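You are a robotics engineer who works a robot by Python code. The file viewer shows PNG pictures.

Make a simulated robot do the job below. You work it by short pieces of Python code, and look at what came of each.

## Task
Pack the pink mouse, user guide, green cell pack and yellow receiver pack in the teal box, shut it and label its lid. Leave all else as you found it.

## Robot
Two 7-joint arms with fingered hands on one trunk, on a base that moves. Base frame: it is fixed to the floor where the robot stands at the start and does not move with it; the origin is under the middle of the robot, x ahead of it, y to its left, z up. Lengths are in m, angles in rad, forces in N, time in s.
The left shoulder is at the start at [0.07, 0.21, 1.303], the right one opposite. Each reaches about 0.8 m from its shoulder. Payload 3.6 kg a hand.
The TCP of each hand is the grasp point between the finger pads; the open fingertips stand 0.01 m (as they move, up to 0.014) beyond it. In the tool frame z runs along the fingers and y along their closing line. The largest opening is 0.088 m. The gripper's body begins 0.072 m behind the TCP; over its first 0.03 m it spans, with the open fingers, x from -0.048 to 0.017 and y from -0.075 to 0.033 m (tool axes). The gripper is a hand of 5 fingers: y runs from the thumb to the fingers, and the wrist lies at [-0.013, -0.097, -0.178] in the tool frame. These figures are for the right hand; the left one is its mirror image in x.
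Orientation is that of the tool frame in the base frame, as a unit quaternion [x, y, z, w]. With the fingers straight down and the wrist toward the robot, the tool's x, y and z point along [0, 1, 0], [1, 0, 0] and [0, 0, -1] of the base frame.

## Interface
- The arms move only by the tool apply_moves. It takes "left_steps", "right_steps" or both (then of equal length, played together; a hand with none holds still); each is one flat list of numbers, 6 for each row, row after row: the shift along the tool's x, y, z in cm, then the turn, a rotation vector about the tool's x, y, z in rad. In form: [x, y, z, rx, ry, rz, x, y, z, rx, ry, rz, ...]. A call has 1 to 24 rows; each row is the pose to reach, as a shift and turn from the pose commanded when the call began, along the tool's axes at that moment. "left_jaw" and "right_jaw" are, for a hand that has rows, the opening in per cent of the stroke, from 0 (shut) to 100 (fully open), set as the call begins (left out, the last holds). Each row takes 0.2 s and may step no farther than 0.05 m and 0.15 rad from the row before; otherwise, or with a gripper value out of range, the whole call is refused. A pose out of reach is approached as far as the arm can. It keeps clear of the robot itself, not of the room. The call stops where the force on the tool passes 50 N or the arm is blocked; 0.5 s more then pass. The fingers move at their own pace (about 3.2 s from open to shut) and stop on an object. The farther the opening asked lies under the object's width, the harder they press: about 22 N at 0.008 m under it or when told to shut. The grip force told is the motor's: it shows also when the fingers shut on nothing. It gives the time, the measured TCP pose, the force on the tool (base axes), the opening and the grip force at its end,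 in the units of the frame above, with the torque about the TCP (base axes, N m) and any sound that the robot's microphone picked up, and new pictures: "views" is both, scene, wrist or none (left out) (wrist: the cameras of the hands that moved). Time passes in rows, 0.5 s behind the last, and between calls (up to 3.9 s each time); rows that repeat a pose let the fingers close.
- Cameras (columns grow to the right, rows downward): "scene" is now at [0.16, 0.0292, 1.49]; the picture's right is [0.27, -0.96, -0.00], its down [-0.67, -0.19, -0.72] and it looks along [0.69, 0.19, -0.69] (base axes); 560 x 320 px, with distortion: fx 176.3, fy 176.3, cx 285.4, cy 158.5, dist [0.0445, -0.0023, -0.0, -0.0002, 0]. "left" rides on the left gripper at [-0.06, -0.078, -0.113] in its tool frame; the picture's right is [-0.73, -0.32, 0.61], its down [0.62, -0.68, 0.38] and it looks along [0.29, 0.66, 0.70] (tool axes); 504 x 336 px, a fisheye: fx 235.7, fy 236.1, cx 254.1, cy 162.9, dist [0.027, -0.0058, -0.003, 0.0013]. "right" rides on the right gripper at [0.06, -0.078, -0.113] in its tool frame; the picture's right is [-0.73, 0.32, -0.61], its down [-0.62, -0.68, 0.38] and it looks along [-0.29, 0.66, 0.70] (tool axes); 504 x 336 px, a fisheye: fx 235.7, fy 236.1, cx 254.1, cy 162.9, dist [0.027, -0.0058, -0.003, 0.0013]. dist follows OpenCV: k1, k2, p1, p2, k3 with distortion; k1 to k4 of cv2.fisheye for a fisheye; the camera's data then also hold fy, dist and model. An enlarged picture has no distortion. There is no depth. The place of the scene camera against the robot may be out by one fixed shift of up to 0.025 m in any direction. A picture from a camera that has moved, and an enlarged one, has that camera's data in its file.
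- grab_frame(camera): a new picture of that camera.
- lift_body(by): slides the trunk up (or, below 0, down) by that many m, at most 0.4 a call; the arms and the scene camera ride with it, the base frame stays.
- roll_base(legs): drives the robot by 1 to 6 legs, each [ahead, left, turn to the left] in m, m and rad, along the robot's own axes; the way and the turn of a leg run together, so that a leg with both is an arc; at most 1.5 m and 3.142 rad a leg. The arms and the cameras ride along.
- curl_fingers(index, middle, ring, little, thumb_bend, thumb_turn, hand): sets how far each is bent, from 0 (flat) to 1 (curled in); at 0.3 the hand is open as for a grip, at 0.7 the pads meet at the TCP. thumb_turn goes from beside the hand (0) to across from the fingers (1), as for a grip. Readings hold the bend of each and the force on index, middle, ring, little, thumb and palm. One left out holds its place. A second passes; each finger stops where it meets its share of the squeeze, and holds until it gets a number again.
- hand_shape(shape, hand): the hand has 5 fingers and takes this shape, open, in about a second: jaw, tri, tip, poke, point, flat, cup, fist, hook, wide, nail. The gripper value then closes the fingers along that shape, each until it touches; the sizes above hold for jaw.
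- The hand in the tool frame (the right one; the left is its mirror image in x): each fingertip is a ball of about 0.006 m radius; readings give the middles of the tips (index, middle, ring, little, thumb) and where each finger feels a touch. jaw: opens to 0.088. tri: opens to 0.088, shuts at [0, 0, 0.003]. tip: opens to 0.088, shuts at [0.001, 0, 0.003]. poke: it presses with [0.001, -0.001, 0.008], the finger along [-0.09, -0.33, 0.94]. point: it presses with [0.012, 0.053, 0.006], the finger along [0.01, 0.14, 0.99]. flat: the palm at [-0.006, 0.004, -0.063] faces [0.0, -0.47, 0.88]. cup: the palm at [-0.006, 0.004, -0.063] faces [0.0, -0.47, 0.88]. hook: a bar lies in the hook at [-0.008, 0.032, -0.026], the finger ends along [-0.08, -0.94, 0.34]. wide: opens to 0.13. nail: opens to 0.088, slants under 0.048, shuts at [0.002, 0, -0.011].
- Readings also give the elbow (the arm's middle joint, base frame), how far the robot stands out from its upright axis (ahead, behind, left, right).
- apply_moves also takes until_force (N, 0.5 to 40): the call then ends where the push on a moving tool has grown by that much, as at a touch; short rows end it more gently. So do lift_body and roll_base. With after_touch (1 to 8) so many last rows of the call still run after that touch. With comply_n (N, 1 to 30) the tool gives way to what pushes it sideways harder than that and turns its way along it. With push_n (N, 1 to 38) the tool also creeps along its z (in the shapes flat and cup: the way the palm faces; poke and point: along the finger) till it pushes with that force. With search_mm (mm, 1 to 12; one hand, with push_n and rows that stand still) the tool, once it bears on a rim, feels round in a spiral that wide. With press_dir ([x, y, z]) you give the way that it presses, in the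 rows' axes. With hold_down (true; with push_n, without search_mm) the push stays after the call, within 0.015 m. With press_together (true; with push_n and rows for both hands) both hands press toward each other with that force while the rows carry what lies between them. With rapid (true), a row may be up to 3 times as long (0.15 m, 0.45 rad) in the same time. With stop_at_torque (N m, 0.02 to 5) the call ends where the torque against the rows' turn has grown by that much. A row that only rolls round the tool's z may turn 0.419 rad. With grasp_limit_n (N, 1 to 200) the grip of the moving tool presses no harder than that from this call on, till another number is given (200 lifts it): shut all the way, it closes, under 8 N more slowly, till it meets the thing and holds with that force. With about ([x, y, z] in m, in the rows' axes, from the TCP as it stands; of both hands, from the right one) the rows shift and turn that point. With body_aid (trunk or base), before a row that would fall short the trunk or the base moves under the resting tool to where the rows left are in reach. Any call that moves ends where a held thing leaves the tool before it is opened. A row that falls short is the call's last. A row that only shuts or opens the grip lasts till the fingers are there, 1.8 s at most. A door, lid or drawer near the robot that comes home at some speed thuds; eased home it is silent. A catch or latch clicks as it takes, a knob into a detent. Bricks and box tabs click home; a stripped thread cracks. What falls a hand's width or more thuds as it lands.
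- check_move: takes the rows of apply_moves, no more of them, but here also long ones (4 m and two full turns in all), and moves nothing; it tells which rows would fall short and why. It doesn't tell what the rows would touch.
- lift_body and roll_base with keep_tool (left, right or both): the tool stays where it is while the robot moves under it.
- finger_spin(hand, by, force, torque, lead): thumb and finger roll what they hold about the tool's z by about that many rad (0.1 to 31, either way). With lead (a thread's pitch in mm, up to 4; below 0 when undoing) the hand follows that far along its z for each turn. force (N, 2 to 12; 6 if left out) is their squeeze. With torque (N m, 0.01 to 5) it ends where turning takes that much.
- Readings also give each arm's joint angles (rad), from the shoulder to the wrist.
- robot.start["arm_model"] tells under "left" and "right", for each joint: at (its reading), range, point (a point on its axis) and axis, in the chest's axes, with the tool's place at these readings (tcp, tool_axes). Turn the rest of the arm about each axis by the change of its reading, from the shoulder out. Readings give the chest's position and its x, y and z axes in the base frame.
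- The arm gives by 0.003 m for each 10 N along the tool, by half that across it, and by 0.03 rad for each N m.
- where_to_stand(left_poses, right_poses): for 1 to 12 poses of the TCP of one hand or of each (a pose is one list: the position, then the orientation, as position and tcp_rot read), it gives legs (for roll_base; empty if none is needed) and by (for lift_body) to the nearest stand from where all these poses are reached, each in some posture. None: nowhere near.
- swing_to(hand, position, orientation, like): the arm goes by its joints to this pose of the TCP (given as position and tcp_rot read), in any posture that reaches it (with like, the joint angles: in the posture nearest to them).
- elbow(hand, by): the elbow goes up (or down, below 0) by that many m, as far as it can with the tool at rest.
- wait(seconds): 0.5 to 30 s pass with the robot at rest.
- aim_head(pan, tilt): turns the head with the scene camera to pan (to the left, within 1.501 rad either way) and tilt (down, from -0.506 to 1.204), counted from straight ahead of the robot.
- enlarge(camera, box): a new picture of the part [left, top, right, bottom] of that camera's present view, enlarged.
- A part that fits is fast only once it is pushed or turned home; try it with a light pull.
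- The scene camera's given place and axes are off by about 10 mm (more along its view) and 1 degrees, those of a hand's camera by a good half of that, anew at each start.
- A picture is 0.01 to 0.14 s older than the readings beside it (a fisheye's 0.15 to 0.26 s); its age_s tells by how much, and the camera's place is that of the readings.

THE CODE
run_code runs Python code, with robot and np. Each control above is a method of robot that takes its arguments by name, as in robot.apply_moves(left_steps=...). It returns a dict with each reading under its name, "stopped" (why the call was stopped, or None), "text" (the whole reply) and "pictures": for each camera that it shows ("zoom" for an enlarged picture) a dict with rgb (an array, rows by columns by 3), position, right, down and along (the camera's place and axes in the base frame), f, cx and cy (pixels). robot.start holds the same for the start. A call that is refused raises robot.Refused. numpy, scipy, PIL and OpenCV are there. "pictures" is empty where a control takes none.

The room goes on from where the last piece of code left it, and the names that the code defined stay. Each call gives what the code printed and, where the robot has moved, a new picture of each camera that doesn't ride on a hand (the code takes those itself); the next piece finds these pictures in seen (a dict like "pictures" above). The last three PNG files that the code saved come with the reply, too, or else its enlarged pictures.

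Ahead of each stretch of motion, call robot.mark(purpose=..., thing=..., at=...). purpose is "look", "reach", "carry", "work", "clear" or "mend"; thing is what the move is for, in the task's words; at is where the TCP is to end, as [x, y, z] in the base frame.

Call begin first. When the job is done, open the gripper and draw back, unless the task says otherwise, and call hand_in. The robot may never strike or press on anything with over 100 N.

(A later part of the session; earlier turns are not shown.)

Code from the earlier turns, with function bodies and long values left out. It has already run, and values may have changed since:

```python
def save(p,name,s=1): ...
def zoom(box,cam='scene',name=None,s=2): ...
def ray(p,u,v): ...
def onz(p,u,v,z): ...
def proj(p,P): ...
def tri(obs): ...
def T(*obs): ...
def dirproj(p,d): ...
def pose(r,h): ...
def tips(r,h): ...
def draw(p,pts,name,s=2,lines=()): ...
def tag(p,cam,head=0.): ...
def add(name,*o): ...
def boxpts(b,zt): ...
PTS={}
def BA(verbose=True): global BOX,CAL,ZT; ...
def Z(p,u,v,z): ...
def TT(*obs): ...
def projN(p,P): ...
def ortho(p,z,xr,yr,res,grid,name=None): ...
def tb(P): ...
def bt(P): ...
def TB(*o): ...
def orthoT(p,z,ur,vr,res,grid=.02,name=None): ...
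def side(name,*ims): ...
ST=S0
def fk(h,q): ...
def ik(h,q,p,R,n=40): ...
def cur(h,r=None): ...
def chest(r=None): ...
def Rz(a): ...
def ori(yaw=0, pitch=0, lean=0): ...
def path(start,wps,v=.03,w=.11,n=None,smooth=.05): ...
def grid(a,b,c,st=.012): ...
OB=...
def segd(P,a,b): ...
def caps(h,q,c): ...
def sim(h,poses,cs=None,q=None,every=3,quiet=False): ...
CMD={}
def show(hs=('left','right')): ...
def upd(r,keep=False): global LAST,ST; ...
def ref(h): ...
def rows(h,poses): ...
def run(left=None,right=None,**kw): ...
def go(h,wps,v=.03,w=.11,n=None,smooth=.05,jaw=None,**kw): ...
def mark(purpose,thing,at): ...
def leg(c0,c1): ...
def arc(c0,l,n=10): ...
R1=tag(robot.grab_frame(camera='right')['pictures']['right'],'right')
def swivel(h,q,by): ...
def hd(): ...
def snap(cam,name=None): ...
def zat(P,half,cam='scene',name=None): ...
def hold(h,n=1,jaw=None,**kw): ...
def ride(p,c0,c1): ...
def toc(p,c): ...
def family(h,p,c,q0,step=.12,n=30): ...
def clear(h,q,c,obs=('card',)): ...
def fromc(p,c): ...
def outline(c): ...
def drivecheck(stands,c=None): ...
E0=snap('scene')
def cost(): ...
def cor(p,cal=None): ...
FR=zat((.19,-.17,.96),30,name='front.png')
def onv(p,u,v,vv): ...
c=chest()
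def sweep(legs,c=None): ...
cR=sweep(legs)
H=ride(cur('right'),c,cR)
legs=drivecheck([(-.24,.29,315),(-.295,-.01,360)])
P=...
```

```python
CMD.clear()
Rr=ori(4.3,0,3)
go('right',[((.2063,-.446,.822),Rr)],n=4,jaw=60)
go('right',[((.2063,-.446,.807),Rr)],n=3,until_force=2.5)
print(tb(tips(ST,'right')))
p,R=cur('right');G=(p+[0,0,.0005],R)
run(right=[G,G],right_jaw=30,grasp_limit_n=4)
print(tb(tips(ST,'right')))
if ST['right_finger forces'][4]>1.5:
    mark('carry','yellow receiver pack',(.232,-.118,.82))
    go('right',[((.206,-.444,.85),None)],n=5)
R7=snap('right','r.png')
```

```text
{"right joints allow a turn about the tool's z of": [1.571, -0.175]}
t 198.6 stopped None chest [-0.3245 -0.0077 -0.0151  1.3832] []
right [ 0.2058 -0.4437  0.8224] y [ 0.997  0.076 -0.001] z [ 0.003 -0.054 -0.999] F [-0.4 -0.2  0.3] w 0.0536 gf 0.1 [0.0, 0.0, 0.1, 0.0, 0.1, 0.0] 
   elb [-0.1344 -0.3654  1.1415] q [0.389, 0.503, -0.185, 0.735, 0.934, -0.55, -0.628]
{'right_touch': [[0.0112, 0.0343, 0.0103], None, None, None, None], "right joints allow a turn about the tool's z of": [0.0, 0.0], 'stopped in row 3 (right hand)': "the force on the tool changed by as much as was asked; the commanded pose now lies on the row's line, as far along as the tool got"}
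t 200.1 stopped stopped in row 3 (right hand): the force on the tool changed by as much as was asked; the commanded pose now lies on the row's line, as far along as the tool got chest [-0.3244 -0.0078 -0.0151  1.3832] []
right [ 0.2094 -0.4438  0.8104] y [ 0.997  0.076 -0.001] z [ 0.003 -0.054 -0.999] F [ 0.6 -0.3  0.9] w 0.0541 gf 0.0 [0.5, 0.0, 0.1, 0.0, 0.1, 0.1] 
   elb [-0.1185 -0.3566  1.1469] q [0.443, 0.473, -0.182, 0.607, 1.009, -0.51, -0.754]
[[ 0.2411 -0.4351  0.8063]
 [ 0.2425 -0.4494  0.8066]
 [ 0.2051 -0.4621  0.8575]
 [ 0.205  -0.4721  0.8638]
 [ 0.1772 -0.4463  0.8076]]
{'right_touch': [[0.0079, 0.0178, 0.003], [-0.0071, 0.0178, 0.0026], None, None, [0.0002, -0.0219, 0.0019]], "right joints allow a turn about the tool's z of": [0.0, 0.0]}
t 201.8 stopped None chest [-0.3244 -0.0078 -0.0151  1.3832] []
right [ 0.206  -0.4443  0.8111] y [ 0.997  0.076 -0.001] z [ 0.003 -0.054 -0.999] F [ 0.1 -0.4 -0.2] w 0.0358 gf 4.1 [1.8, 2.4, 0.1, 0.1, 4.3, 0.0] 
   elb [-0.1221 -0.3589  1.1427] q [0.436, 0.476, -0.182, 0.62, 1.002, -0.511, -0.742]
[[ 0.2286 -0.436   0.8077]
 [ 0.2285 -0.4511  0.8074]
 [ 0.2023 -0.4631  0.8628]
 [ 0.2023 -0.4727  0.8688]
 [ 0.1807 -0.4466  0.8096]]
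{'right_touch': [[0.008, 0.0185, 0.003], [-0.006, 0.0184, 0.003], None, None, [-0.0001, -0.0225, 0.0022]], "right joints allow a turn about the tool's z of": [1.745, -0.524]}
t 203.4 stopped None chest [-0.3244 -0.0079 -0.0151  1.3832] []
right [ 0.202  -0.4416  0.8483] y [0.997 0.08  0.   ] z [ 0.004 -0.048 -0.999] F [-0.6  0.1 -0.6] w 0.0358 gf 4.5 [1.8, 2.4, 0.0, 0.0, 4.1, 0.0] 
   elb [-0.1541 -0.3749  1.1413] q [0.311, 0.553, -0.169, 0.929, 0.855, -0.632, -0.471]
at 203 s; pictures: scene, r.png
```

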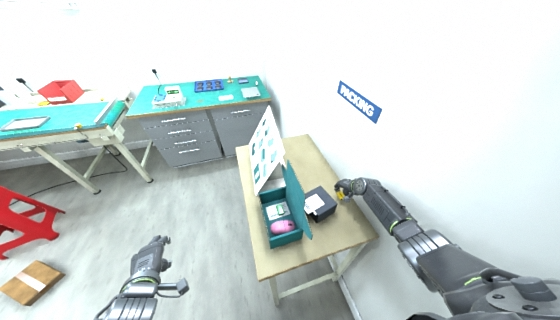

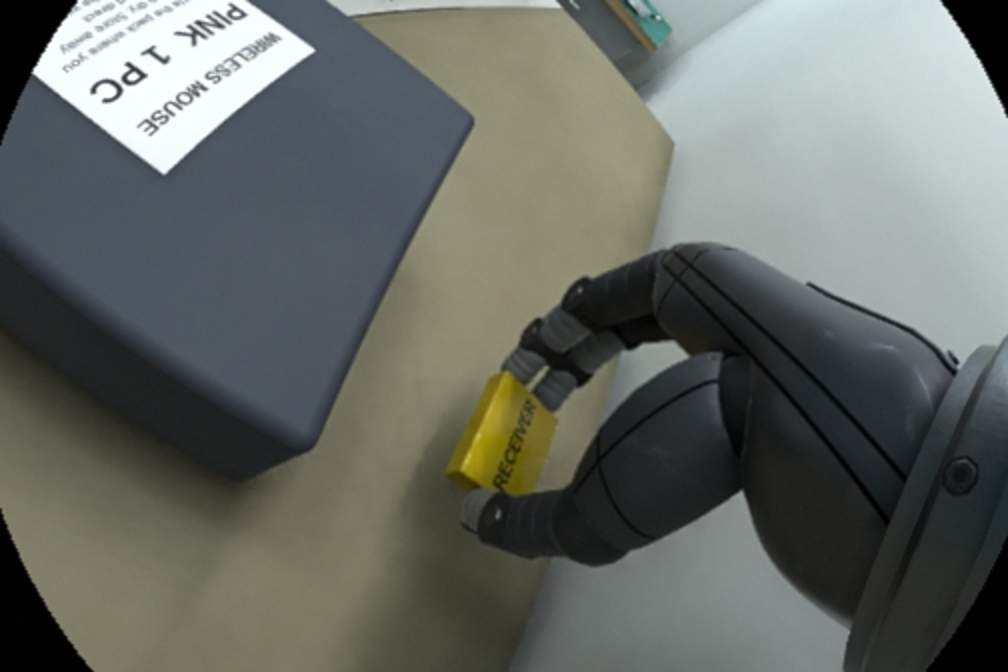

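```python
P=path(ref('right'),[((.195,-.42,.98),ori(4,10,3)),((.185,-.34,1.12),ori(15,26,0)),((.185,-.20,1.145),ori(30,28,0))],v=.038)
sim('right',P)
run(right=P)
if not ST['stopped'] and ST['right_finger forces'][4]>1.5:
    legs=drivecheck([(-.18,.265,-45)]);sweep(legs)
    r=upd(robot.roll_base(legs=legs));show()
    c=chest();H=((.215,-.105,1.10),ori(-10,22,2))
    P=path(cur('right'),[((.16,-.125,1.14),ori(-12,26,1)),H])
    q=sim('right',P);c1=c-[0,0,0,.08]
    q=sim('right',path(ride(H,c,c1),[((.228,-.115,.91),ori(-3,0,3)),((.228,-.117,.82),None)]),c1,q)
    E3=zat((.2,-.14,.87),32,name='s.png')
```

```text
0 [ 0.205 -0.441  0.864] err0.000 q [ 0.29  0.57 -0.16  1.    0.82 -0.65 -0.42] elb [-0.16 -0.38  1.14] {'disp': (0.059, 'palm'), 'wall': (0.025, 'fore')}
3 [ 0.197 -0.424  0.955] err0.000 q [ 0.08  0.66 -0.04  1.48  0.72 -0.77 -0.16] elb [-0.21 -0.41  1.14] {'wall': (0.04, 'fore')}
6 [ 0.191 -0.386  1.04 ] err0.000 q [-0.03  0.72  0.06  1.79  0.78 -0.81 -0.09] elb [-0.24 -0.42  1.15] {'wall': (0.045, 'upper')}
9 [ 0.185 -0.333  1.116] err0.000 q [-0.07  0.73  0.12  2.02  0.87 -0.81 -0.08] elb [-0.25 -0.43  1.16] {'wall': (0.04, 'upper')}
12 [ 0.185 -0.243  1.137] err0.000 q [ 0.05  0.68 -0.05  2.12  0.83 -0.88 -0.06] elb [-0.22 -0.41  1.15] {'wall': (0.055, 'upper')}
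14 [ 0.185 -0.2    1.145] err0.000 q [ 0.12  0.64 -0.14  2.14  0.81 -0.92 -0.06] elb [-0.2  -0.4   1.14] {}
{'right_touch': [[0.0079, 0.0182, 0.0036], [-0.0064, 0.0178, 0.0028], None, None, [-0.0005, -0.022, 0.0016]], "right joints allow a turn about the tool's z of": [1.047, -4.189]}
t 206.9 stopped None chest [-0.3257 -0.0083 -0.0151  1.3818] []
right [ 0.1811 -0.2017  1.1454] y [0.765 0.439 0.471] z [ 0.407  0.238 -0.882] F [-0.7 -0.5  0.5] w 0.0354 gf 3.9 [1.8, 2.4, 0.0, 0.0, 4.2, 0.0] 
   elb [-0.2068 -0.4032  1.1399] q [0.108, 0.651, -0.131, 2.157, 0.81, -0.915, -0.045]
[ 0.028  0.316 -0.77 ] {'table': 0.082, 'blue': 0.215, 'cab': 1.442, 'conv': 1.371, 'wall': 0.284, 'carton': 0.87}
left {'lid': np.float64(0.333), 'card': np.float64(0.242), 'disp': np.float64(0.432), 'box': np.float64(0.263)} wall 0.658
right {'lid': np.float64(0.092), 'card': np.float64(0.203), 'disp': np.float64(0.303), 'box': np.float64(0.296)} wall 0.069
{'right_touch': [[0.0072, 0.0182, 0.0027], [-0.0065, 0.0181, 0.0038], None, None, [-0.0005, -0.0214, 0.0029]]}
t 209.8 stopped None chest [-0.179   0.2619 -0.7878  1.3819] []
left [0.2854 0.1329 1.0009] y [ 0.73  -0.538  0.422] z [ 0.342 -0.247 -0.907] F [ 0.3  0.3 -0.8] w 0.0407 gf 0.1 [0.0, 0.1, 0.0, 0.0, 0.0, 0.1] 
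   elb [0.0243 0.5004 1.1038] q [-0.422, 0.353, -0.148, 2.206, -0.36, -0.787, 0.7]
right [ 0.0478 -0.23    1.1439] y [ 0.855 -0.22   0.469] z [ 0.455 -0.113 -0.883] F [-1.8  0.7 -0.2] w 0.0351 gf 4.0 [1.7, 2.4, 0.1, 0.0, 4.1, 0.0] 
   elb [-0.3727 -0.1052  1.1407] q [0.108, 0.653, -0.131, 2.157, 0.812, -0.915, -0.045]
0 [ 0.056 -0.222  1.144] err0.000 q [ 0.13  0.63 -0.16  2.15  0.77 -0.93 -0.03] elb [-0.36 -0.1   1.14] {}
3 [ 0.111 -0.171  1.142] err0.000 q [ 0.23  0.45 -0.34  2.16  0.54 -1.04  0.06] elb [-0.3  -0.09  1.12] {}
6 [ 0.168 -0.123  1.134] err0.000 q [ 0.32  0.27 -0.5   2.07  0.34 -1.1   0.1 ] elb [-0.25 -0.07  1.11] {}
9 [ 0.215 -0.105  1.1  ] err0.000 q [ 0.39  0.16 -0.59  1.87  0.27 -1.06  0.08] elb [-0.21 -0.05  1.11] {}
0 [ 0.216 -0.106  1.008] err0.000 q [ 0.4   0.16 -0.6   1.83  0.29 -1.07  0.07] elb [-0.2  -0.06  1.03] {'lid': (0.053, 'wrist')}
3 [ 0.225 -0.113  0.933] err0.000 q [ 0.52  0.11 -0.67  1.51  0.38 -1.13 -0.04] elb [-0.17 -0.07  1.05] {'lid': (0.039, 'wrist')}
6 [ 0.228 -0.116  0.856] err0.000 q [ 0.53  0.06 -0.71  1.22  0.41 -0.96 -0.13] elb [-0.16 -0.06  1.05] {'lid': (0.034, 'wrist'), 'box': (0.039, 'palm')}
8 [ 0.228 -0.117  0.82 ] err0.000 q [ 0.53  0.03 -0.72  1.08  0.42 -0.84 -0.17] elb [-0.15 -0.05  1.05] {'lid': (0.033, 'wrist'), 'box': (0.025, 'wrist')}
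at 210 s; pictures: scene, s.png
```

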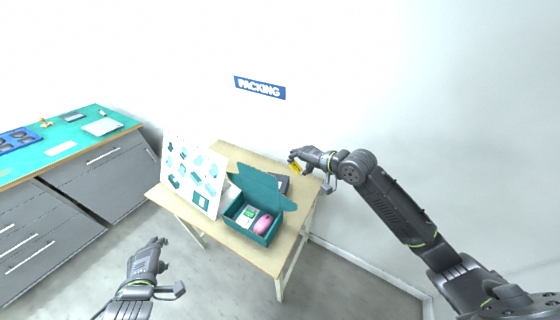

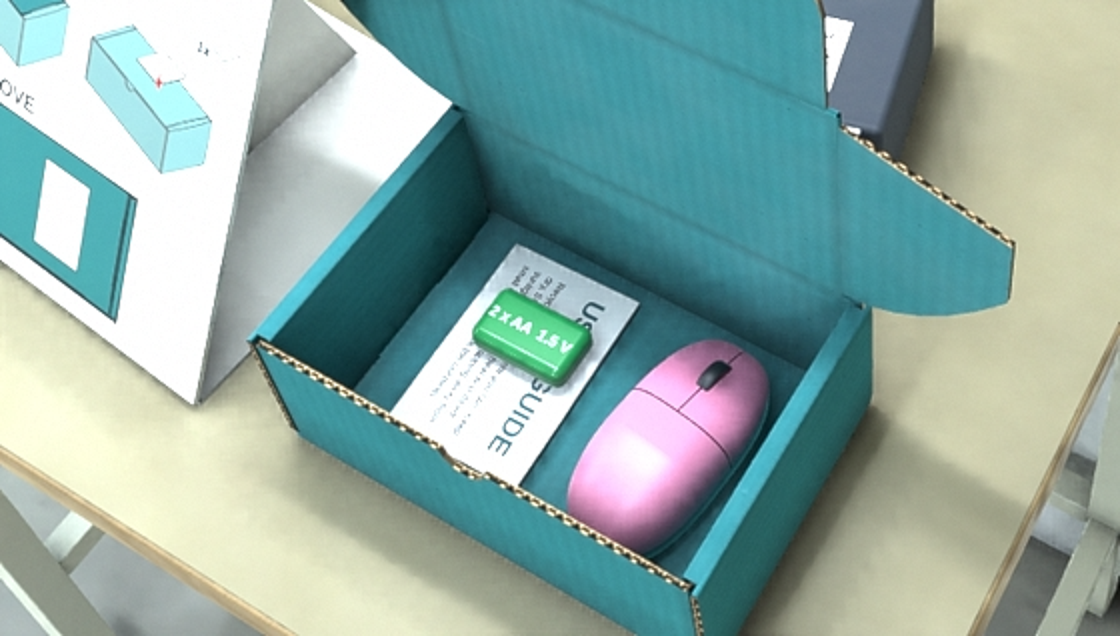

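```python
print('cell front',tb(Z(E3,475,340,.81)),tb(Z(E3,555,386,.81)))
vc=max(tb(Z(E3,475,340,.81))[1],tb(Z(E3,555,386,.81))[1]);vr=max(vc+.022,-.115);print(vr)
run(right=P)
upd(robot.lift_body(by=-.08))
go('right',[((.23,vr+.002,.91),ori(0,0,3)),((.231,vr,.83),None)])
go('right',[((.231,vr,.816),None)],n=3,until_force=2.5)
R7=snap('right','r.png');E3=zat((.2,-.14,.87),36,name='s.png')
```

```text
cell front [ 0.2549 -0.1372  0.81  ] [ 0.2092 -0.1363  0.81  ]
-0.11431304391764122
{'right_touch': [[0.0067, 0.0181, 0.0029], [-0.0073, 0.0174, 0.0042], None, None, [0.0004, -0.0221, 0.0027]], "right joints allow a turn about the tool's z of": [0.698, -3.665]}
t 213.1 stopped None chest [-0.1788  0.2618 -0.7878  1.3818] []
right [ 0.2145 -0.1069  1.1018] y [ 0.914 -0.148  0.379] z [ 0.368 -0.097 -0.925] F [-0.5 -0.1  0.3] w 0.0351 gf 3.8 [1.7, 2.4, 0.0, 0.0, 4.1, 0.0] 
   elb [-0.212  -0.0772  1.1189] q [0.438, 0.225, -0.66, 1.88, 0.283, -1.047, 0.176]
{'right_touch': [[0.008, 0.0186, 0.0031], [-0.0077, 0.0183, 0.0031], None, None, [0.0006, -0.0218, 0.0022]]}
{'right_touch': [[0.0084, 0.0182, 0.0017], [-0.0069, 0.0176, 0.0027], None, None, [0.0, -0.0216, 0.0019]], "right joints allow a turn about the tool's z of": [0.873, -0.873]}
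t 217.0 stopped None chest [-0.1792  0.2613 -0.7878  1.3028] []
right [ 0.2305 -0.1142  0.8293] y [ 1.     0.001 -0.004] z [-0.004 -0.057 -0.998] F [ 0.1 -0.2  0.7] w 0.0364 gf 3.8 [1.6, 2.5, 0.0, 0.0, 4.3, 0.1] 
   elb [-0.1507 -0.0736  1.0582] q [0.607, 0.099, -0.873, 1.11, 0.527, -0.834, -0.117]
{'right_touch': [[0.0082, 0.0197, 0.0051], [-0.0078, 0.0179, 0.0028], None, None, [-0.0008, -0.022, 0.0022]], "right joints allow a turn about the tool's z of": [0.873, -0.698], 'stopped in row 3 (right hand)': "the force on the tool changed by as much as was asked; the commanded pose now lies on the row's line, as far along as the tool got"}
t 218.5 stopped stopped in row 3 (right hand): the force on the tool changed by as much as was asked; the commanded pose now lies on the row's line, as far along as the tool got chest [-0.18    0.2618 -0.7878  1.3025] []
right [ 0.2318 -0.1155  0.8187] y [ 1.     0.003 -0.002] z [-0.002 -0.056 -0.998] F [0.2 0.  1.1] w 0.0365 gf 4.0 [2.2, 2.5, 0.0, 0.0, 4.2, 0.0] 
   elb [-0.1465 -0.0746  1.0623] q [0.609, 0.082, -0.874, 1.054, 0.534, -0.792, -0.14]
at 219 s; pictures: scene, r.png, s.png
```

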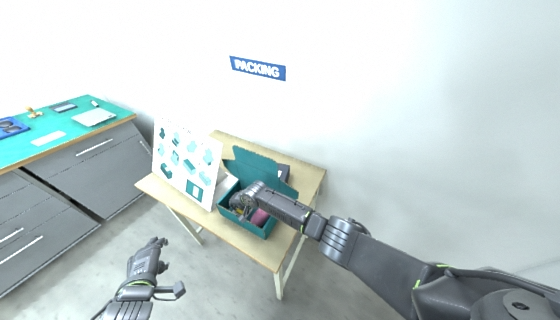

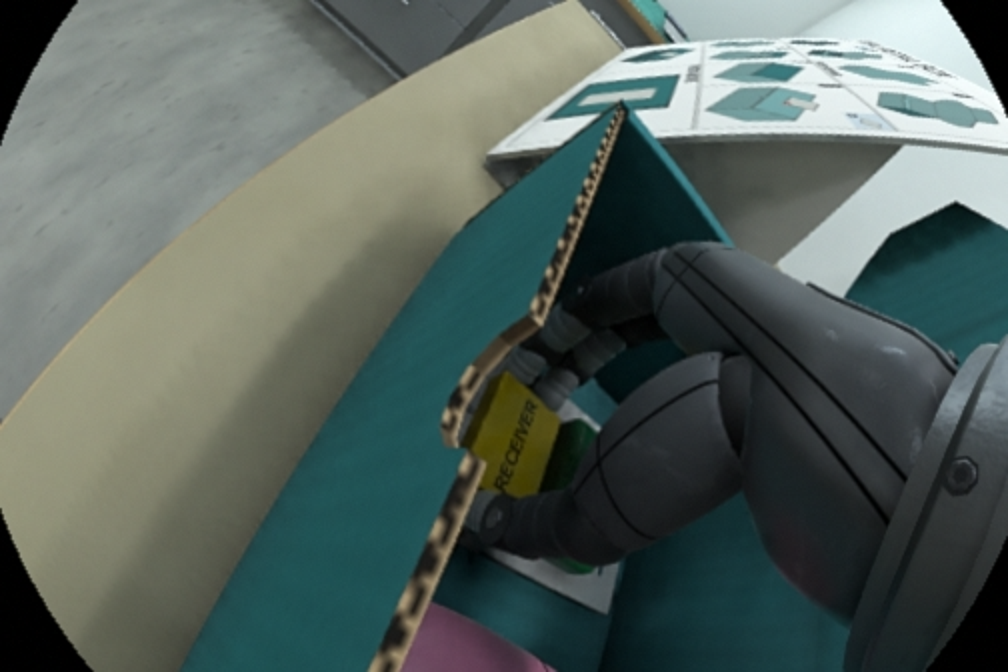

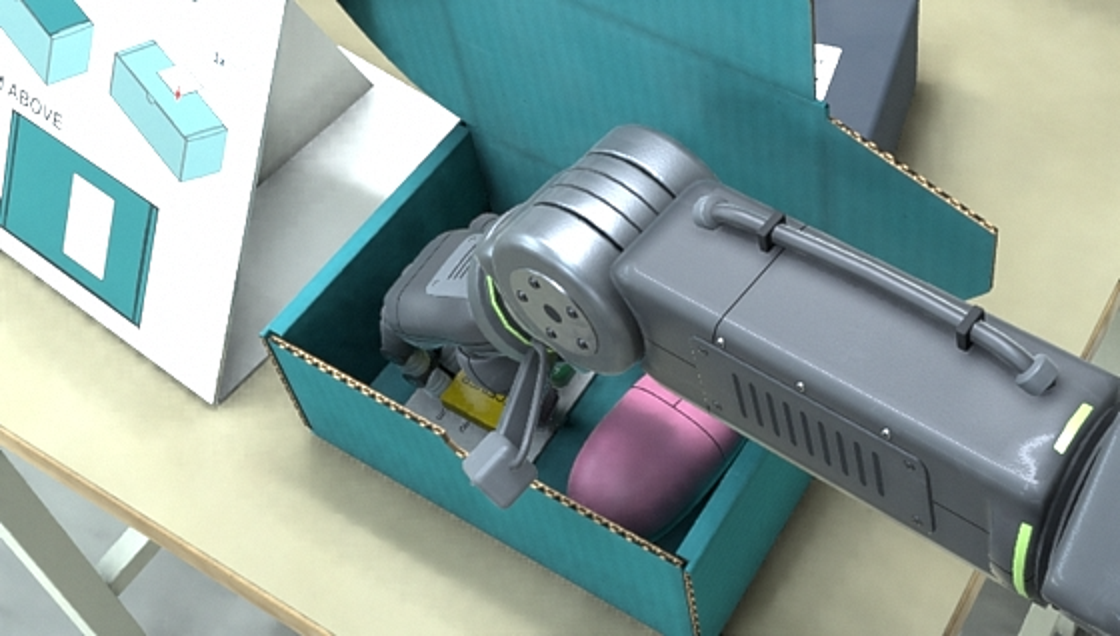

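```python
mark('clear','yellow receiver pack',(.2,-.115,.92))
p,R=ref('right');run(right=[(p+[0,0,.001],R)],right_jaw=58)
mark('reach','teal box',(.0885,-.125,.87))
go('right',[((.228,-.114,.90),None),((.17,-.118,.925),None),((.089,-.125,.915),ori(0,3,3))])
R7=snap('right','r.png');E3=zat((.2,-.14,.87),36,name='s.png')
side('o.png',orthoT(R7,.883,(.05,.34),(-.24,-.03),.0004))
```

```text
{"right joints allow a turn about the tool's z of": [0.873, -0.698]}
t 219.3 stopped None chest [-0.1801  0.262  -0.7878  1.3026] []
right [ 0.2311 -0.1151  0.8201] y [ 1.     0.001 -0.004] z [-0.004 -0.057 -0.998] F [ 0.4 -0.1  1.5] w 0.0411 gf 0.2 [0.0, 0.1, 0.1, 0.0, 0.1, 0.0] 
   elb [-0.1501 -0.0751  1.0626] q [0.607, 0.086, -0.874, 1.063, 0.532, -0.799, -0.134]
{"right joints allow a turn about the tool's z of": [1.047, -3.316]}
t 222.0 stopped None chest [-0.1797  0.262  -0.7878  1.3037] []
right [ 0.0872 -0.123   0.9154] y [ 0.999 -0.003  0.051] z [ 0.051 -0.05  -0.997] F [ 0.4 -0.7 -0.3] w 0.0508 gf 0.2 [0.0, 0.1, 0.1, 0.0, 0.0, 0.1] 
   elb [-0.3132 -0.1158  1.0539] q [0.328, 0.565, -0.724, 1.934, 0.581, -1.072, 0.024]
at 222 s; pictures: scene, r.png, s.png, o.png
```

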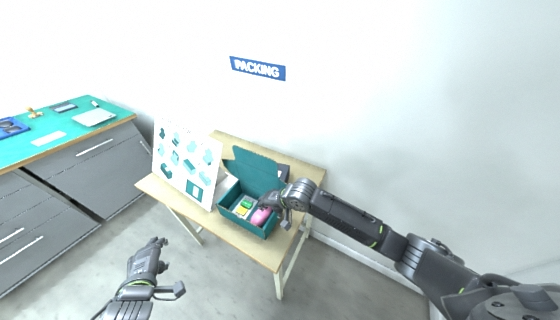

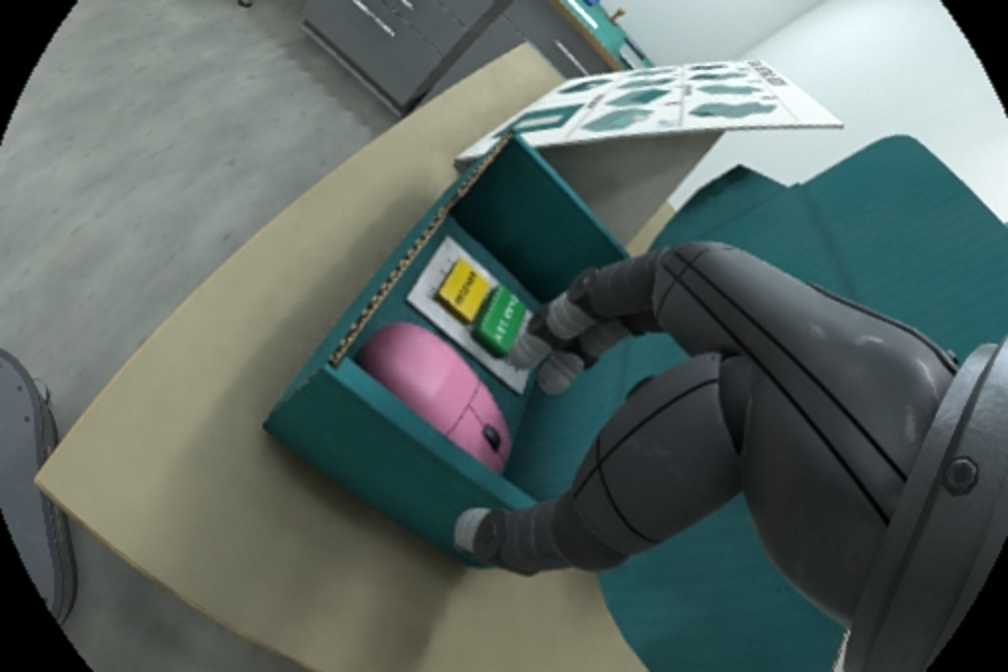

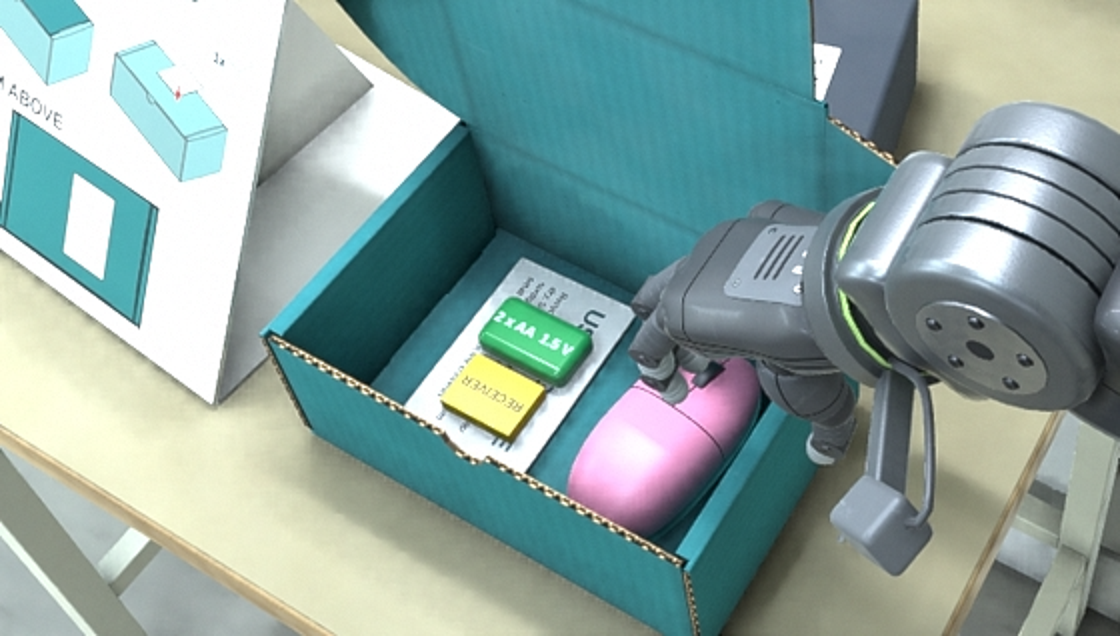

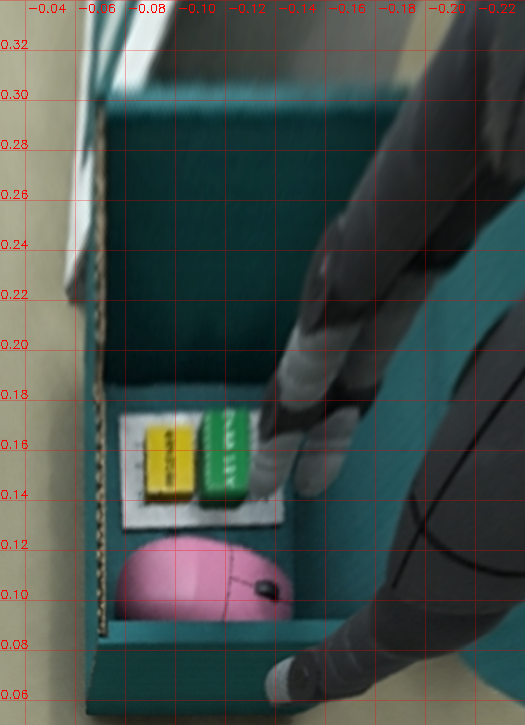

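```python
CMD.clear()
go('right',[((.0885,-.132,.869),ori(0,3,3))],n=4,jaw=35)
hold('right',2,jaw=0,grasp_limit_n=8)
mark('work','teal box',(.0455,-.132,.869))
go('right',[((.0455,-.132,.869),None)],n=6)
R7=snap('right','r.png');E3=zat((.18,-.16,.93),48,name='s.png')
side('o.png',orthoT(R7,.883,(.0,.30),(-.24,-.03),.0004),orthoT(E3,.883,(.0,.30),(-.24,-.03),.0004))
```

```text
{"right joints allow a turn about the tool's z of": [1.396, -3.142]}
t 223.4 stopped None chest [-0.1798  0.2621 -0.7878  1.3037] []
right [ 0.0888 -0.1324  0.8673] y [0.999 0.006 0.047] z [ 0.047 -0.048 -0.998] F [ 0.2  1.1 -0.2] w 0.0307 gf 0.0 [0.1, 0.1, 0.1, 0.0, 0.1, 0.0] 
   elb [-0.3102 -0.106   1.0469] q [0.309, 0.543, -0.752, 1.777, 0.592, -0.929, -0.058]
{'left_mean force': [0.16, 0.19, -0.2], 'right_mean force': [0.58, 0.6, 0.52], 'right_touch': [[0.0076, 0.0013, 0.0038], [-0.0085, 0.0009, 0.0021], None, None, [-0.0001, -0.0079, 0.0028]], "right joints allow a turn about the tool's z of": [1.396, -3.142]}
t 225.7 stopped None chest [-0.1795  0.2623 -0.7878  1.3037] []
right [ 0.0893 -0.1321  0.8674] y [0.999 0.004 0.047] z [ 0.047 -0.048 -0.998] F [ 1.5  0.8 -0.3] w 0.0018 gf 7.3 [7.5, 2.0, 0.0, 0.1, 7.9, 0.0] 
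   elb [-0.3076 -0.1083  1.0479] q [0.309, 0.543, -0.752, 1.777, 0.59, -0.93, -0.056]
{'right_touch': [[0.0064, 0.0024, 0.0028], [-0.0084, 0.0033, 0.0025], None, None, [-0.0006, -0.0064, 0.0032]], "right joints allow a turn about the tool's z of": [1.396, -3.491]}
t 227.7 stopped None chest [-0.18    0.2619 -0.7878  1.3037] []
right [ 0.0457 -0.1324  0.869 ] y [0.999 0.006 0.047] z [ 0.047 -0.048 -0.998] F [ 0.   0.5 -1.3] w 0.0048 gf 8.3 [3.2, 3.8, 0.0, 0.0, 6.9, 0.0] 
   elb [-0.3528 -0.1079  1.0596] q [0.213, 0.663, -0.717, 1.895, 0.611, -0.897, -0.044]
at 228 s; pictures: scene, r.png, s.png, o.png
```

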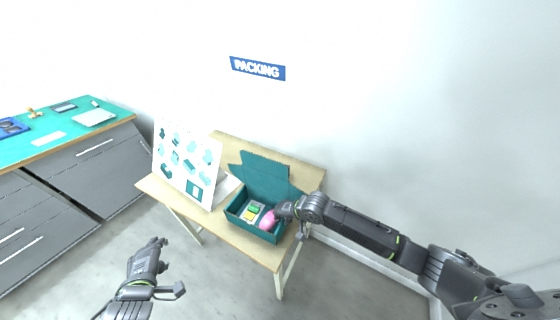

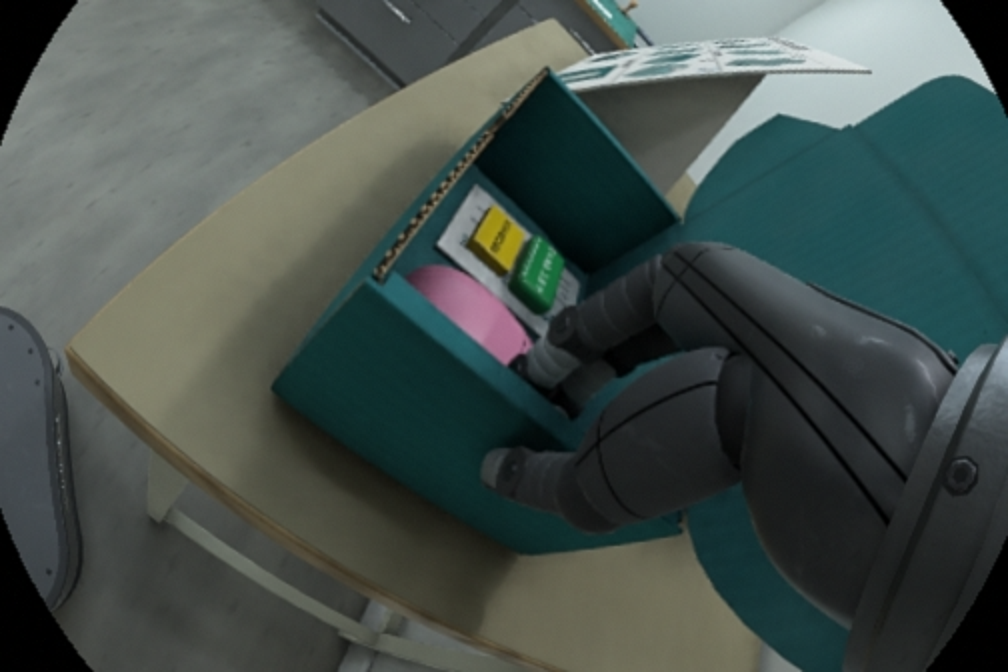

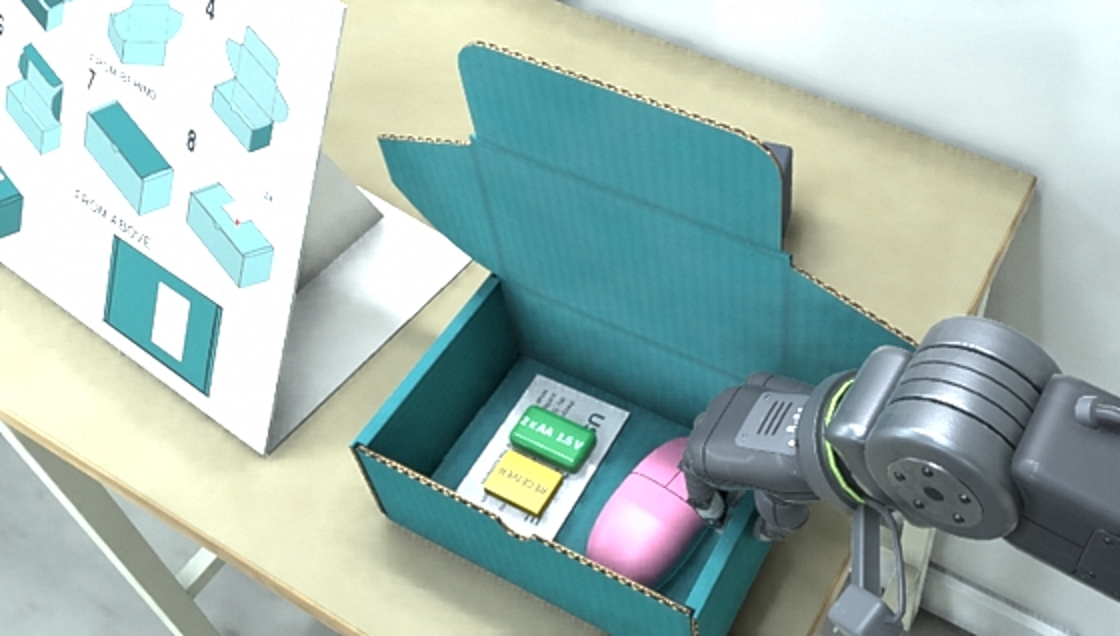

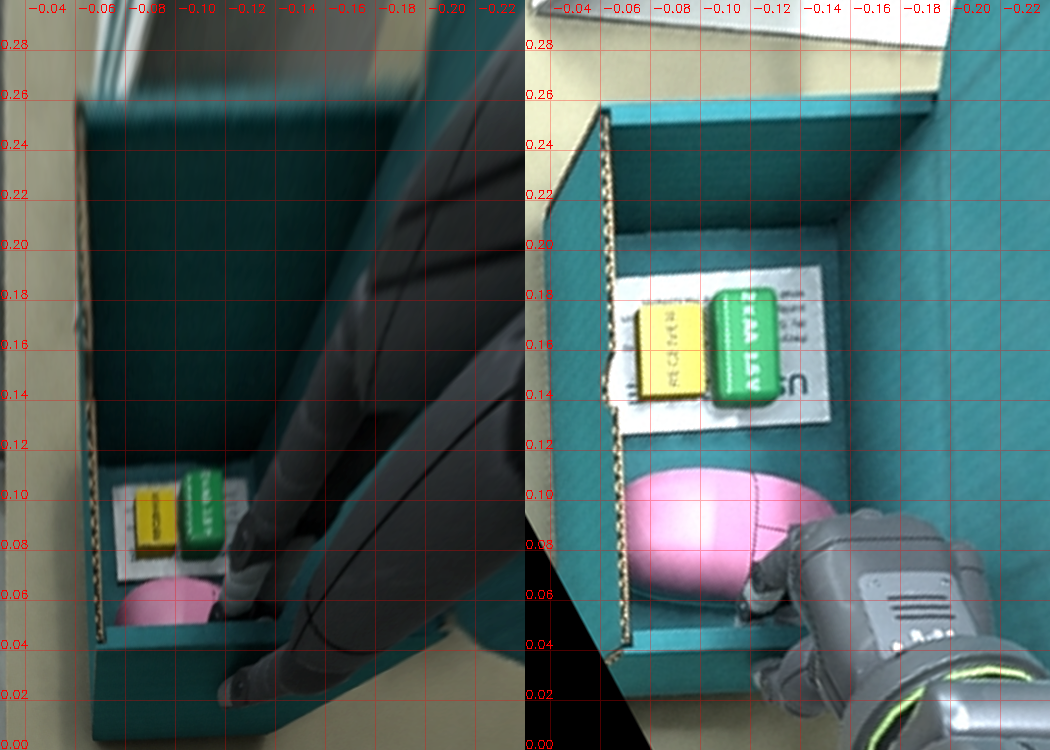

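```python
BX=np.array([.151,-.132,np.radians(2.2)])
def bw(P,B=None):
    B=BX if B is None else B;return np.array(P,float)@Rz(B[2]).T+[B[0],B[1],0]
HB,HZ,LL_,LT,AC=-.0663,.8855,.1292,.073,.097
def lidax(al):  # al: lid opening angle in deg (0 shut, 90 upright); d along lid, n inward
    a=np.radians(al);return np.array([0,np.cos(a),np.sin(a)]),np.array([0,np.sin(a),-np.cos(a)])
EA=np.array([1.,0,0]);H0=np.array([0,HB,HZ])
def lidpt(al,a,s,off=0): d,n=lidax(al);return H0+EA*a+d*s-n*off
def dustpt(al,sg,th,r,s,off=0):
    d,n=lidax(al);t=np.radians(th);return H0+EA*sg*AC+d*s+r*(sg*EA*np.cos(t)+n*np.sin(t))+off*(sg*EA*np.sin(t)-n*np.cos(t))
def tuckpt(al,ph,a,r,off=0):
    d,n=lidax(al);t=np.radians(ph);return H0+EA*a+d*LL_+r*(d*np.cos(t)+n*np.sin(t))+off*(d*np.sin(t)-n*np.cos(t))
DUST=[(0,.1225),(.075,.0955),(.075,.055),(.048,.0205),(.023,.005),(0,0)]
TUCK=[(-.093,0),(-.091,.06),(-.08,.073),(.08,.073),(.091,.06),(.093,0)]
def wire(al,tn,tf,ph,B=None):
    polys=[[lidpt(al,a,s) for a,s in((-AC,0),(-AC,LL_),(AC,LL_),(AC,0))],[dustpt(al,-1,tn,*x) for x in DUST],[dustpt(al,1,tf,*x) for x in DUST],[tuckpt(al,ph,*x) for x in TUCK],[(a,b,.883) for a,b in((-.1085,-.0675),(-.1085,.0675),(.1085,.0675),(.1085,-.0675))]]
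    return [(bw(p[i],B),bw(p[i-1],B)) for p in polys for i in range(len(p))]
def panels(al,tn,tf,ph):
    dd=[(r,s) for r in np.linspace(0,.075,16) for s in np.linspace(np.interp(r,[0,.023,.048,.075],[0,.005,.0205,.055]),.1225-.36*r,22)]
    return {'lidp':bw([lidpt(al,a,s) for a in np.linspace(-AC,AC,36) for s in np.linspace(0,LL_,24)]),'near':bw([dustpt(al,-1,tn,*x) for x in dd]),'far':bw([dustpt(al,1,tf,*x) for x in dd]),'tuck':bw([tuckpt(al,ph,a,r) for a in np.linspace(-.092,.092,36) for r in np.linspace(0,LT,15)])}
def walls(): return bw(np.vstack([grid((-.1085,.066,.883),(.1085,.066,.883),(-.1085,.066,.8),.006),grid((-.1085,-.066,.883),(.1085,-.066,.883),(-.1085,-.066,.8),.006)]+[grid((a,-.066,.883),(a,.066,.883),(a,-.066,.8),.006) for a in(-.108,-.1,.1,.108)]))
OB['card']=np.vstack([grid((.351,-.056,.8),(.768,-.09,.8),(.335,-.208,1.066),.006),grid((.415,-.245,.8),(.43,-.1,.8),(.418,-.2,1.03)),grid((.669,-.266,.8),(.684,-.12,.8),(.672,-.22,1.03))])
def hand(h,w,shape='tri'):
    y=w/2+.006
    S={'itip':(.0075,y,.003,.006),'mtip':(-.008,y,.003,.006),'ttip':(0,-y,.0025,.007),'idip':(.0075,y*.8+.012,-.014,.007),'mdip':(-.008,y*.8+.013,-.014,.007),'ipip':(.008,y*.5+.021,-.032,.008),'mpip':(-.008,y*.5+.022,-.032,.008),
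    'imcp':(.009,.026,-.062,.01),'mmcp':(-.008,.028,-.061,.009),'rmcp':(-.024,.026,-.063,.009),'lmcp':(-.039,.02,-.068,.009),'rpip':(-.024,.012,-.033,.008),'lpip':(-.036,.008,-.04,.008),'rtip':(-.022,-.005,-.04,.008),
    'p1':(.006,0,-.078,.014),'p2':(-.015,0,-.078,.014),'p3':(-.035,0,-.078,.013),'h1':(.003,-.028,-.093,.017),'h2':(-.03,-.028,-.093,.017),'tb':(.003,-.028,-.062,.016),'tm':(0,-y*.5-.02,-.035,.01),'td':(0,-y*.8-.012,-.014,.008),
    'cuff':(-.013,-.05,-.115,.033),'w1':(-.013,-.075,-.148,.04),'w2':(-.013,-.097,-.178,.046),'cam':(.062,-.083,-.118,.017),'st':(.04,-.083,-.14,.01)}
    A=np.array(list(S.values()))
    if h=='left':A[:,0]*=-1
    return list(S),A
from scipy.spatial import cKDTree
def hclear(h,pose_,w,obs,lim=.02):
    n,A=hand(h,w);C=A[:,:3]@pose_[1].T+pose_[0];o={}
    for k,P in obs.items():
        d=(cKDTree(P[:,:3]).query(C)[0] if P.shape[1]==3 else (np.linalg.norm(C[:,None]-P[None,:,:3],axis=2)-P[:,3]).min(1))-A[:,3]
        o[k]=[(n[i],round(float(d[i]),3)) for i in np.argsort(d)[:3] if d[i]<lim]
    zt=[(n[i],round(float(C[i,2]-A[i,3]-.8),3)) for i in range(len(n)) if C[i,2]-A[i,3]-.8<lim and C[i,0]>-A[i,3] and C[i,1]<A[i,3]]
    if zt:o['table']=zt
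    return {k:v for k,v in o.items() if v}
def hsph(h,pose_,w):
    A=hand(h,w)[1];return np.c_[A[:,:3]@pose_[1].T+pose_[0],A[:,3]]
def at(pt,R,local): return (np.array(pt)-R@np.array(local),R)
draw(cor(E3),[],'s.png',lines=wire(90,0,0,0))
wL=.06;it=hand('left',wL)[1][0,:3]
def farpose(th,off=.008):
    R=ori(np.interp(th,[0,60,140],[275,290,305]),np.interp(th,[0,90,140],[14,12,16]),np.interp(th,[0,50,100,140],[-25,-18,0,5]))
    return at(bw(dustpt(90,1,th,np.interp(th,[0,60],[.04,.055]),np.interp(th,[0,60],[.088,.083]),off)),R,it)
for th in range(0,141,20):
    print(th,hclear('left',farpose(th),wL,{**panels(90,0,th,0),'card':OB['card'],'rh':hsph('right',cur('right'),.01)},.015))
F0=farpose(0,.015)
P=path(cur('left'),[((.26,-.08,1.04),ori(280,20,-15)),(F0[0]+[-.008,.003,.055],F0[1]),F0])
for p in P[4:]:print(hclear('left',p,wL,{**panels(90,0,0,0),'card':OB['card']},.015))
OB.pop('lid');OB.pop('box')
q=sim('left',P);q=sim('left',[farpose(t) for t in range(0,141,10)],q=q)
```

```text
0 {'lidp': [('imcp', 0.014)], 'far': [('ipip', -0.001), ('mtip', 0.001), ('itip', 0.002)], 'tuck': [('imcp', 0.013)]}
20 {'far': [('ipip', -0.001), ('idip', 0.001), ('itip', 0.002)]}
40 {'far': [('idip', -0.001), ('ipip', 0.002), ('itip', 0.002)]}
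60 {'far': [('idip', -0.001), ('itip', 0.002), ('ipip', 0.004)]}
80 {'far': [('idip', 0.0), ('itip', 0.002), ('ipip', 0.007)]}
100 {'far': [('idip', 0.001), ('itip', 0.002), ('ipip', 0.009)]}
120 {'far': [('idip', 0.002), ('itip', 0.002), ('ipip', 0.01)]}
140 {'far': [('itip', 0.002), ('idip', 0.003), ('ipip', 0.012)]}
{}
{}
{}
{}
{}
{}
{}
{}
{}
{'tuck': [('ipip', 0.012), ('imcp', 0.013)]}
{'far': [('itip', 0.01)], 'tuck': [('imcp', 0.007)]}
{'far': [('mtip', 0.008), ('itip', 0.008), ('idip', 0.009)], 'tuck': [('imcp', 0.008)]}
{'lidp': [('imcp', 0.01)], 'far': [('ipip', 0.004), ('mtip', 0.008), ('itip', 0.009)], 'tuck': [('imcp', 0.009)]}
0 [0.284 0.123 0.926] err0.000 q [-0.38  0.37 -0.18  2.2  -0.34 -0.81  0.67] elb [0.04 0.49 1.03] {}
3 [0.277 0.059 0.962] err0.000 q [-0.14  0.46 -0.34  2.2  -0.16 -0.93  0.5 ] elb [0.1  0.46 1.02] {}
6 [ 0.269 -0.006  0.998] err0.000 q [ 0.15  0.49 -0.5   2.13  0.06 -1.03  0.32] elb [0.16 0.41 1.03] {}
9 [ 0.263 -0.072  1.033] err0.000 q [ 0.44  0.46 -0.63  1.99  0.3  -1.07  0.12] elb [0.2  0.35 1.06] {}
12 [ 0.28  -0.141  1.03 ] err0.000 q [ 0.66  0.31 -0.74  1.68  0.29 -1.05 -0.02] elb [0.21 0.27 1.08] {}
15 [ 0.295 -0.171  0.983] err0.000 q [ 0.69  0.23 -0.8   1.43  0.25 -0.89 -0.07] elb [0.2  0.25 1.08] {'card': (0.036, 'palm')}
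16 [ 0.297 -0.172  0.971] err0.000 q [ 0.69  0.23 -0.8   1.39  0.24 -0.86 -0.07] elb [0.2  0.25 1.08] {'card': (0.032, 'palm')}
0 [ 0.297 -0.165  0.971] err0.000 q [ 0.67  0.25 -0.8   1.43  0.24 -0.87 -0.07] elb [0.2  0.26 1.08] {'card': (0.035, 'palm')}
3 [ 0.296 -0.139  0.969] err0.000 q [ 0.6   0.26 -0.74  1.53  0.16 -0.98  0.06] elb [0.19 0.27 1.07] {'card': (0.045, 'palm')}
6 [ 0.279 -0.113  0.966] err0.000 q [ 0.5   0.25 -0.68  1.65  0.09 -1.09  0.21] elb [0.18 0.29 1.05] {}
9 [ 0.248 -0.104  0.964] err0.000 q [ 0.42  0.22 -0.62  1.74  0.11 -1.15  0.34] elb [0.16 0.29 1.04] {}
12 [ 0.216 -0.11   0.962] err0.000 q [ 0.33  0.15 -0.61  1.79 -0.02 -1.14  0.48] elb [0.12 0.3  1.02] {}
14 [ 0.197 -0.122  0.961] err0.000 q [ 0.3   0.08 -0.62  1.77 -0.14 -1.12  0.57] elb [0.1  0.29 1.02] {}
at 228 s; pictures: s.png
```

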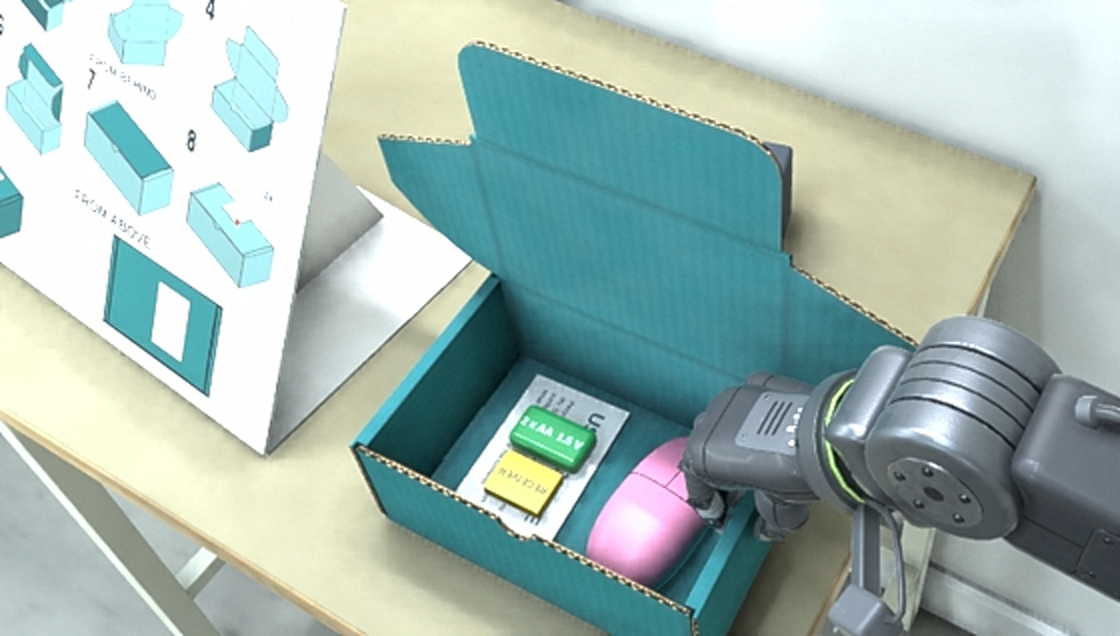

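```python
def drawT(p,name,lines=(),pts=()): draw(cor(p),[bt(x) for x in pts],name,lines=[(bt(a),bt(b)) for a,b in lines])
def farpose(th,off=.008,al=90):
    R=ori(np.interp(th,[0,60,140],[272,290,305]),np.interp(th,[0,90,140],[10,10,16]),np.interp(th,[0,50,100,140],[-22,-16,0,5]))
    return at(bw(dustpt(al,1,th,np.interp(th,[0,60],[.05,.058]),np.interp(th,[0,60],[.082,.08]),off)),R,it)
for th in range(0,141,20):
    print(th,hclear('left',farpose(th),wL,{**panels(90,0,th,0),'card':OB['card'],'rh':hsph('right',cur('right'),.01)},.02))
F0=farpose(0,.014)
P=path(cur('left'),[((.265,-.08,1.04),ori(280,20,-15)),(F0[0]+[-.008,-.002,.05],F0[1]),F0])
for p in P[10:]:print(hclear('left',p,wL,{**panels(90,0,0,0),'card':OB['card']},.015))
drawT(E3,'w.png',wire(90,0,0,0))
if all('card' not in hclear('left',p,wL,{'card':OB['card']},.007) for p in P):
    mark('reach','teal box side flap',F0[0])
    run(left=P,left_jaw=68)
    LL1=snap('left','l.png');E3=zat((.2,-.16,.96),48,name='s.png')
```

```text
0 {'far': [('ipip', -0.001), ('itip', 0.002), ('mtip', 0.002)], 'card': [('lpip', 0.011), ('rpip', 0.014)]}
20 {'far': [('ipip', -0.001), ('idip', 0.001), ('itip', 0.002)]}
40 {'far': [('ipip', -0.0), ('idip', 0.0), ('itip', 0.002)]}
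60 {'far': [('idip', -0.0), ('itip', 0.002), ('ipip', 0.002)]}
80 {'far': [('idip', 0.0), ('itip', 0.002), ('ipip', 0.005)]}
100 {'far': [('idip', 0.002), ('itip', 0.002), ('ipip', 0.007)]}
120 {'far': [('idip', 0.002), ('itip', 0.002), ('ipip', 0.009)]}
140 {'far': [('itip', 0.002), ('idip', 0.003), ('ipip', 0.011)]}
{}
{}
{}
{}
{'far': [('itip', 0.009)]}
{'far': [('itip', 0.008), ('mtip', 0.008), ('idip', 0.009)], 'card': [('lpip', 0.012), ('rpip', 0.015)]}
{'far': [('ipip', 0.004), ('itip', 0.008), ('mtip', 0.008)], 'card': [('lpip', 0.007), ('rpip', 0.013)]}
at 228 s; pictures: w.png
```

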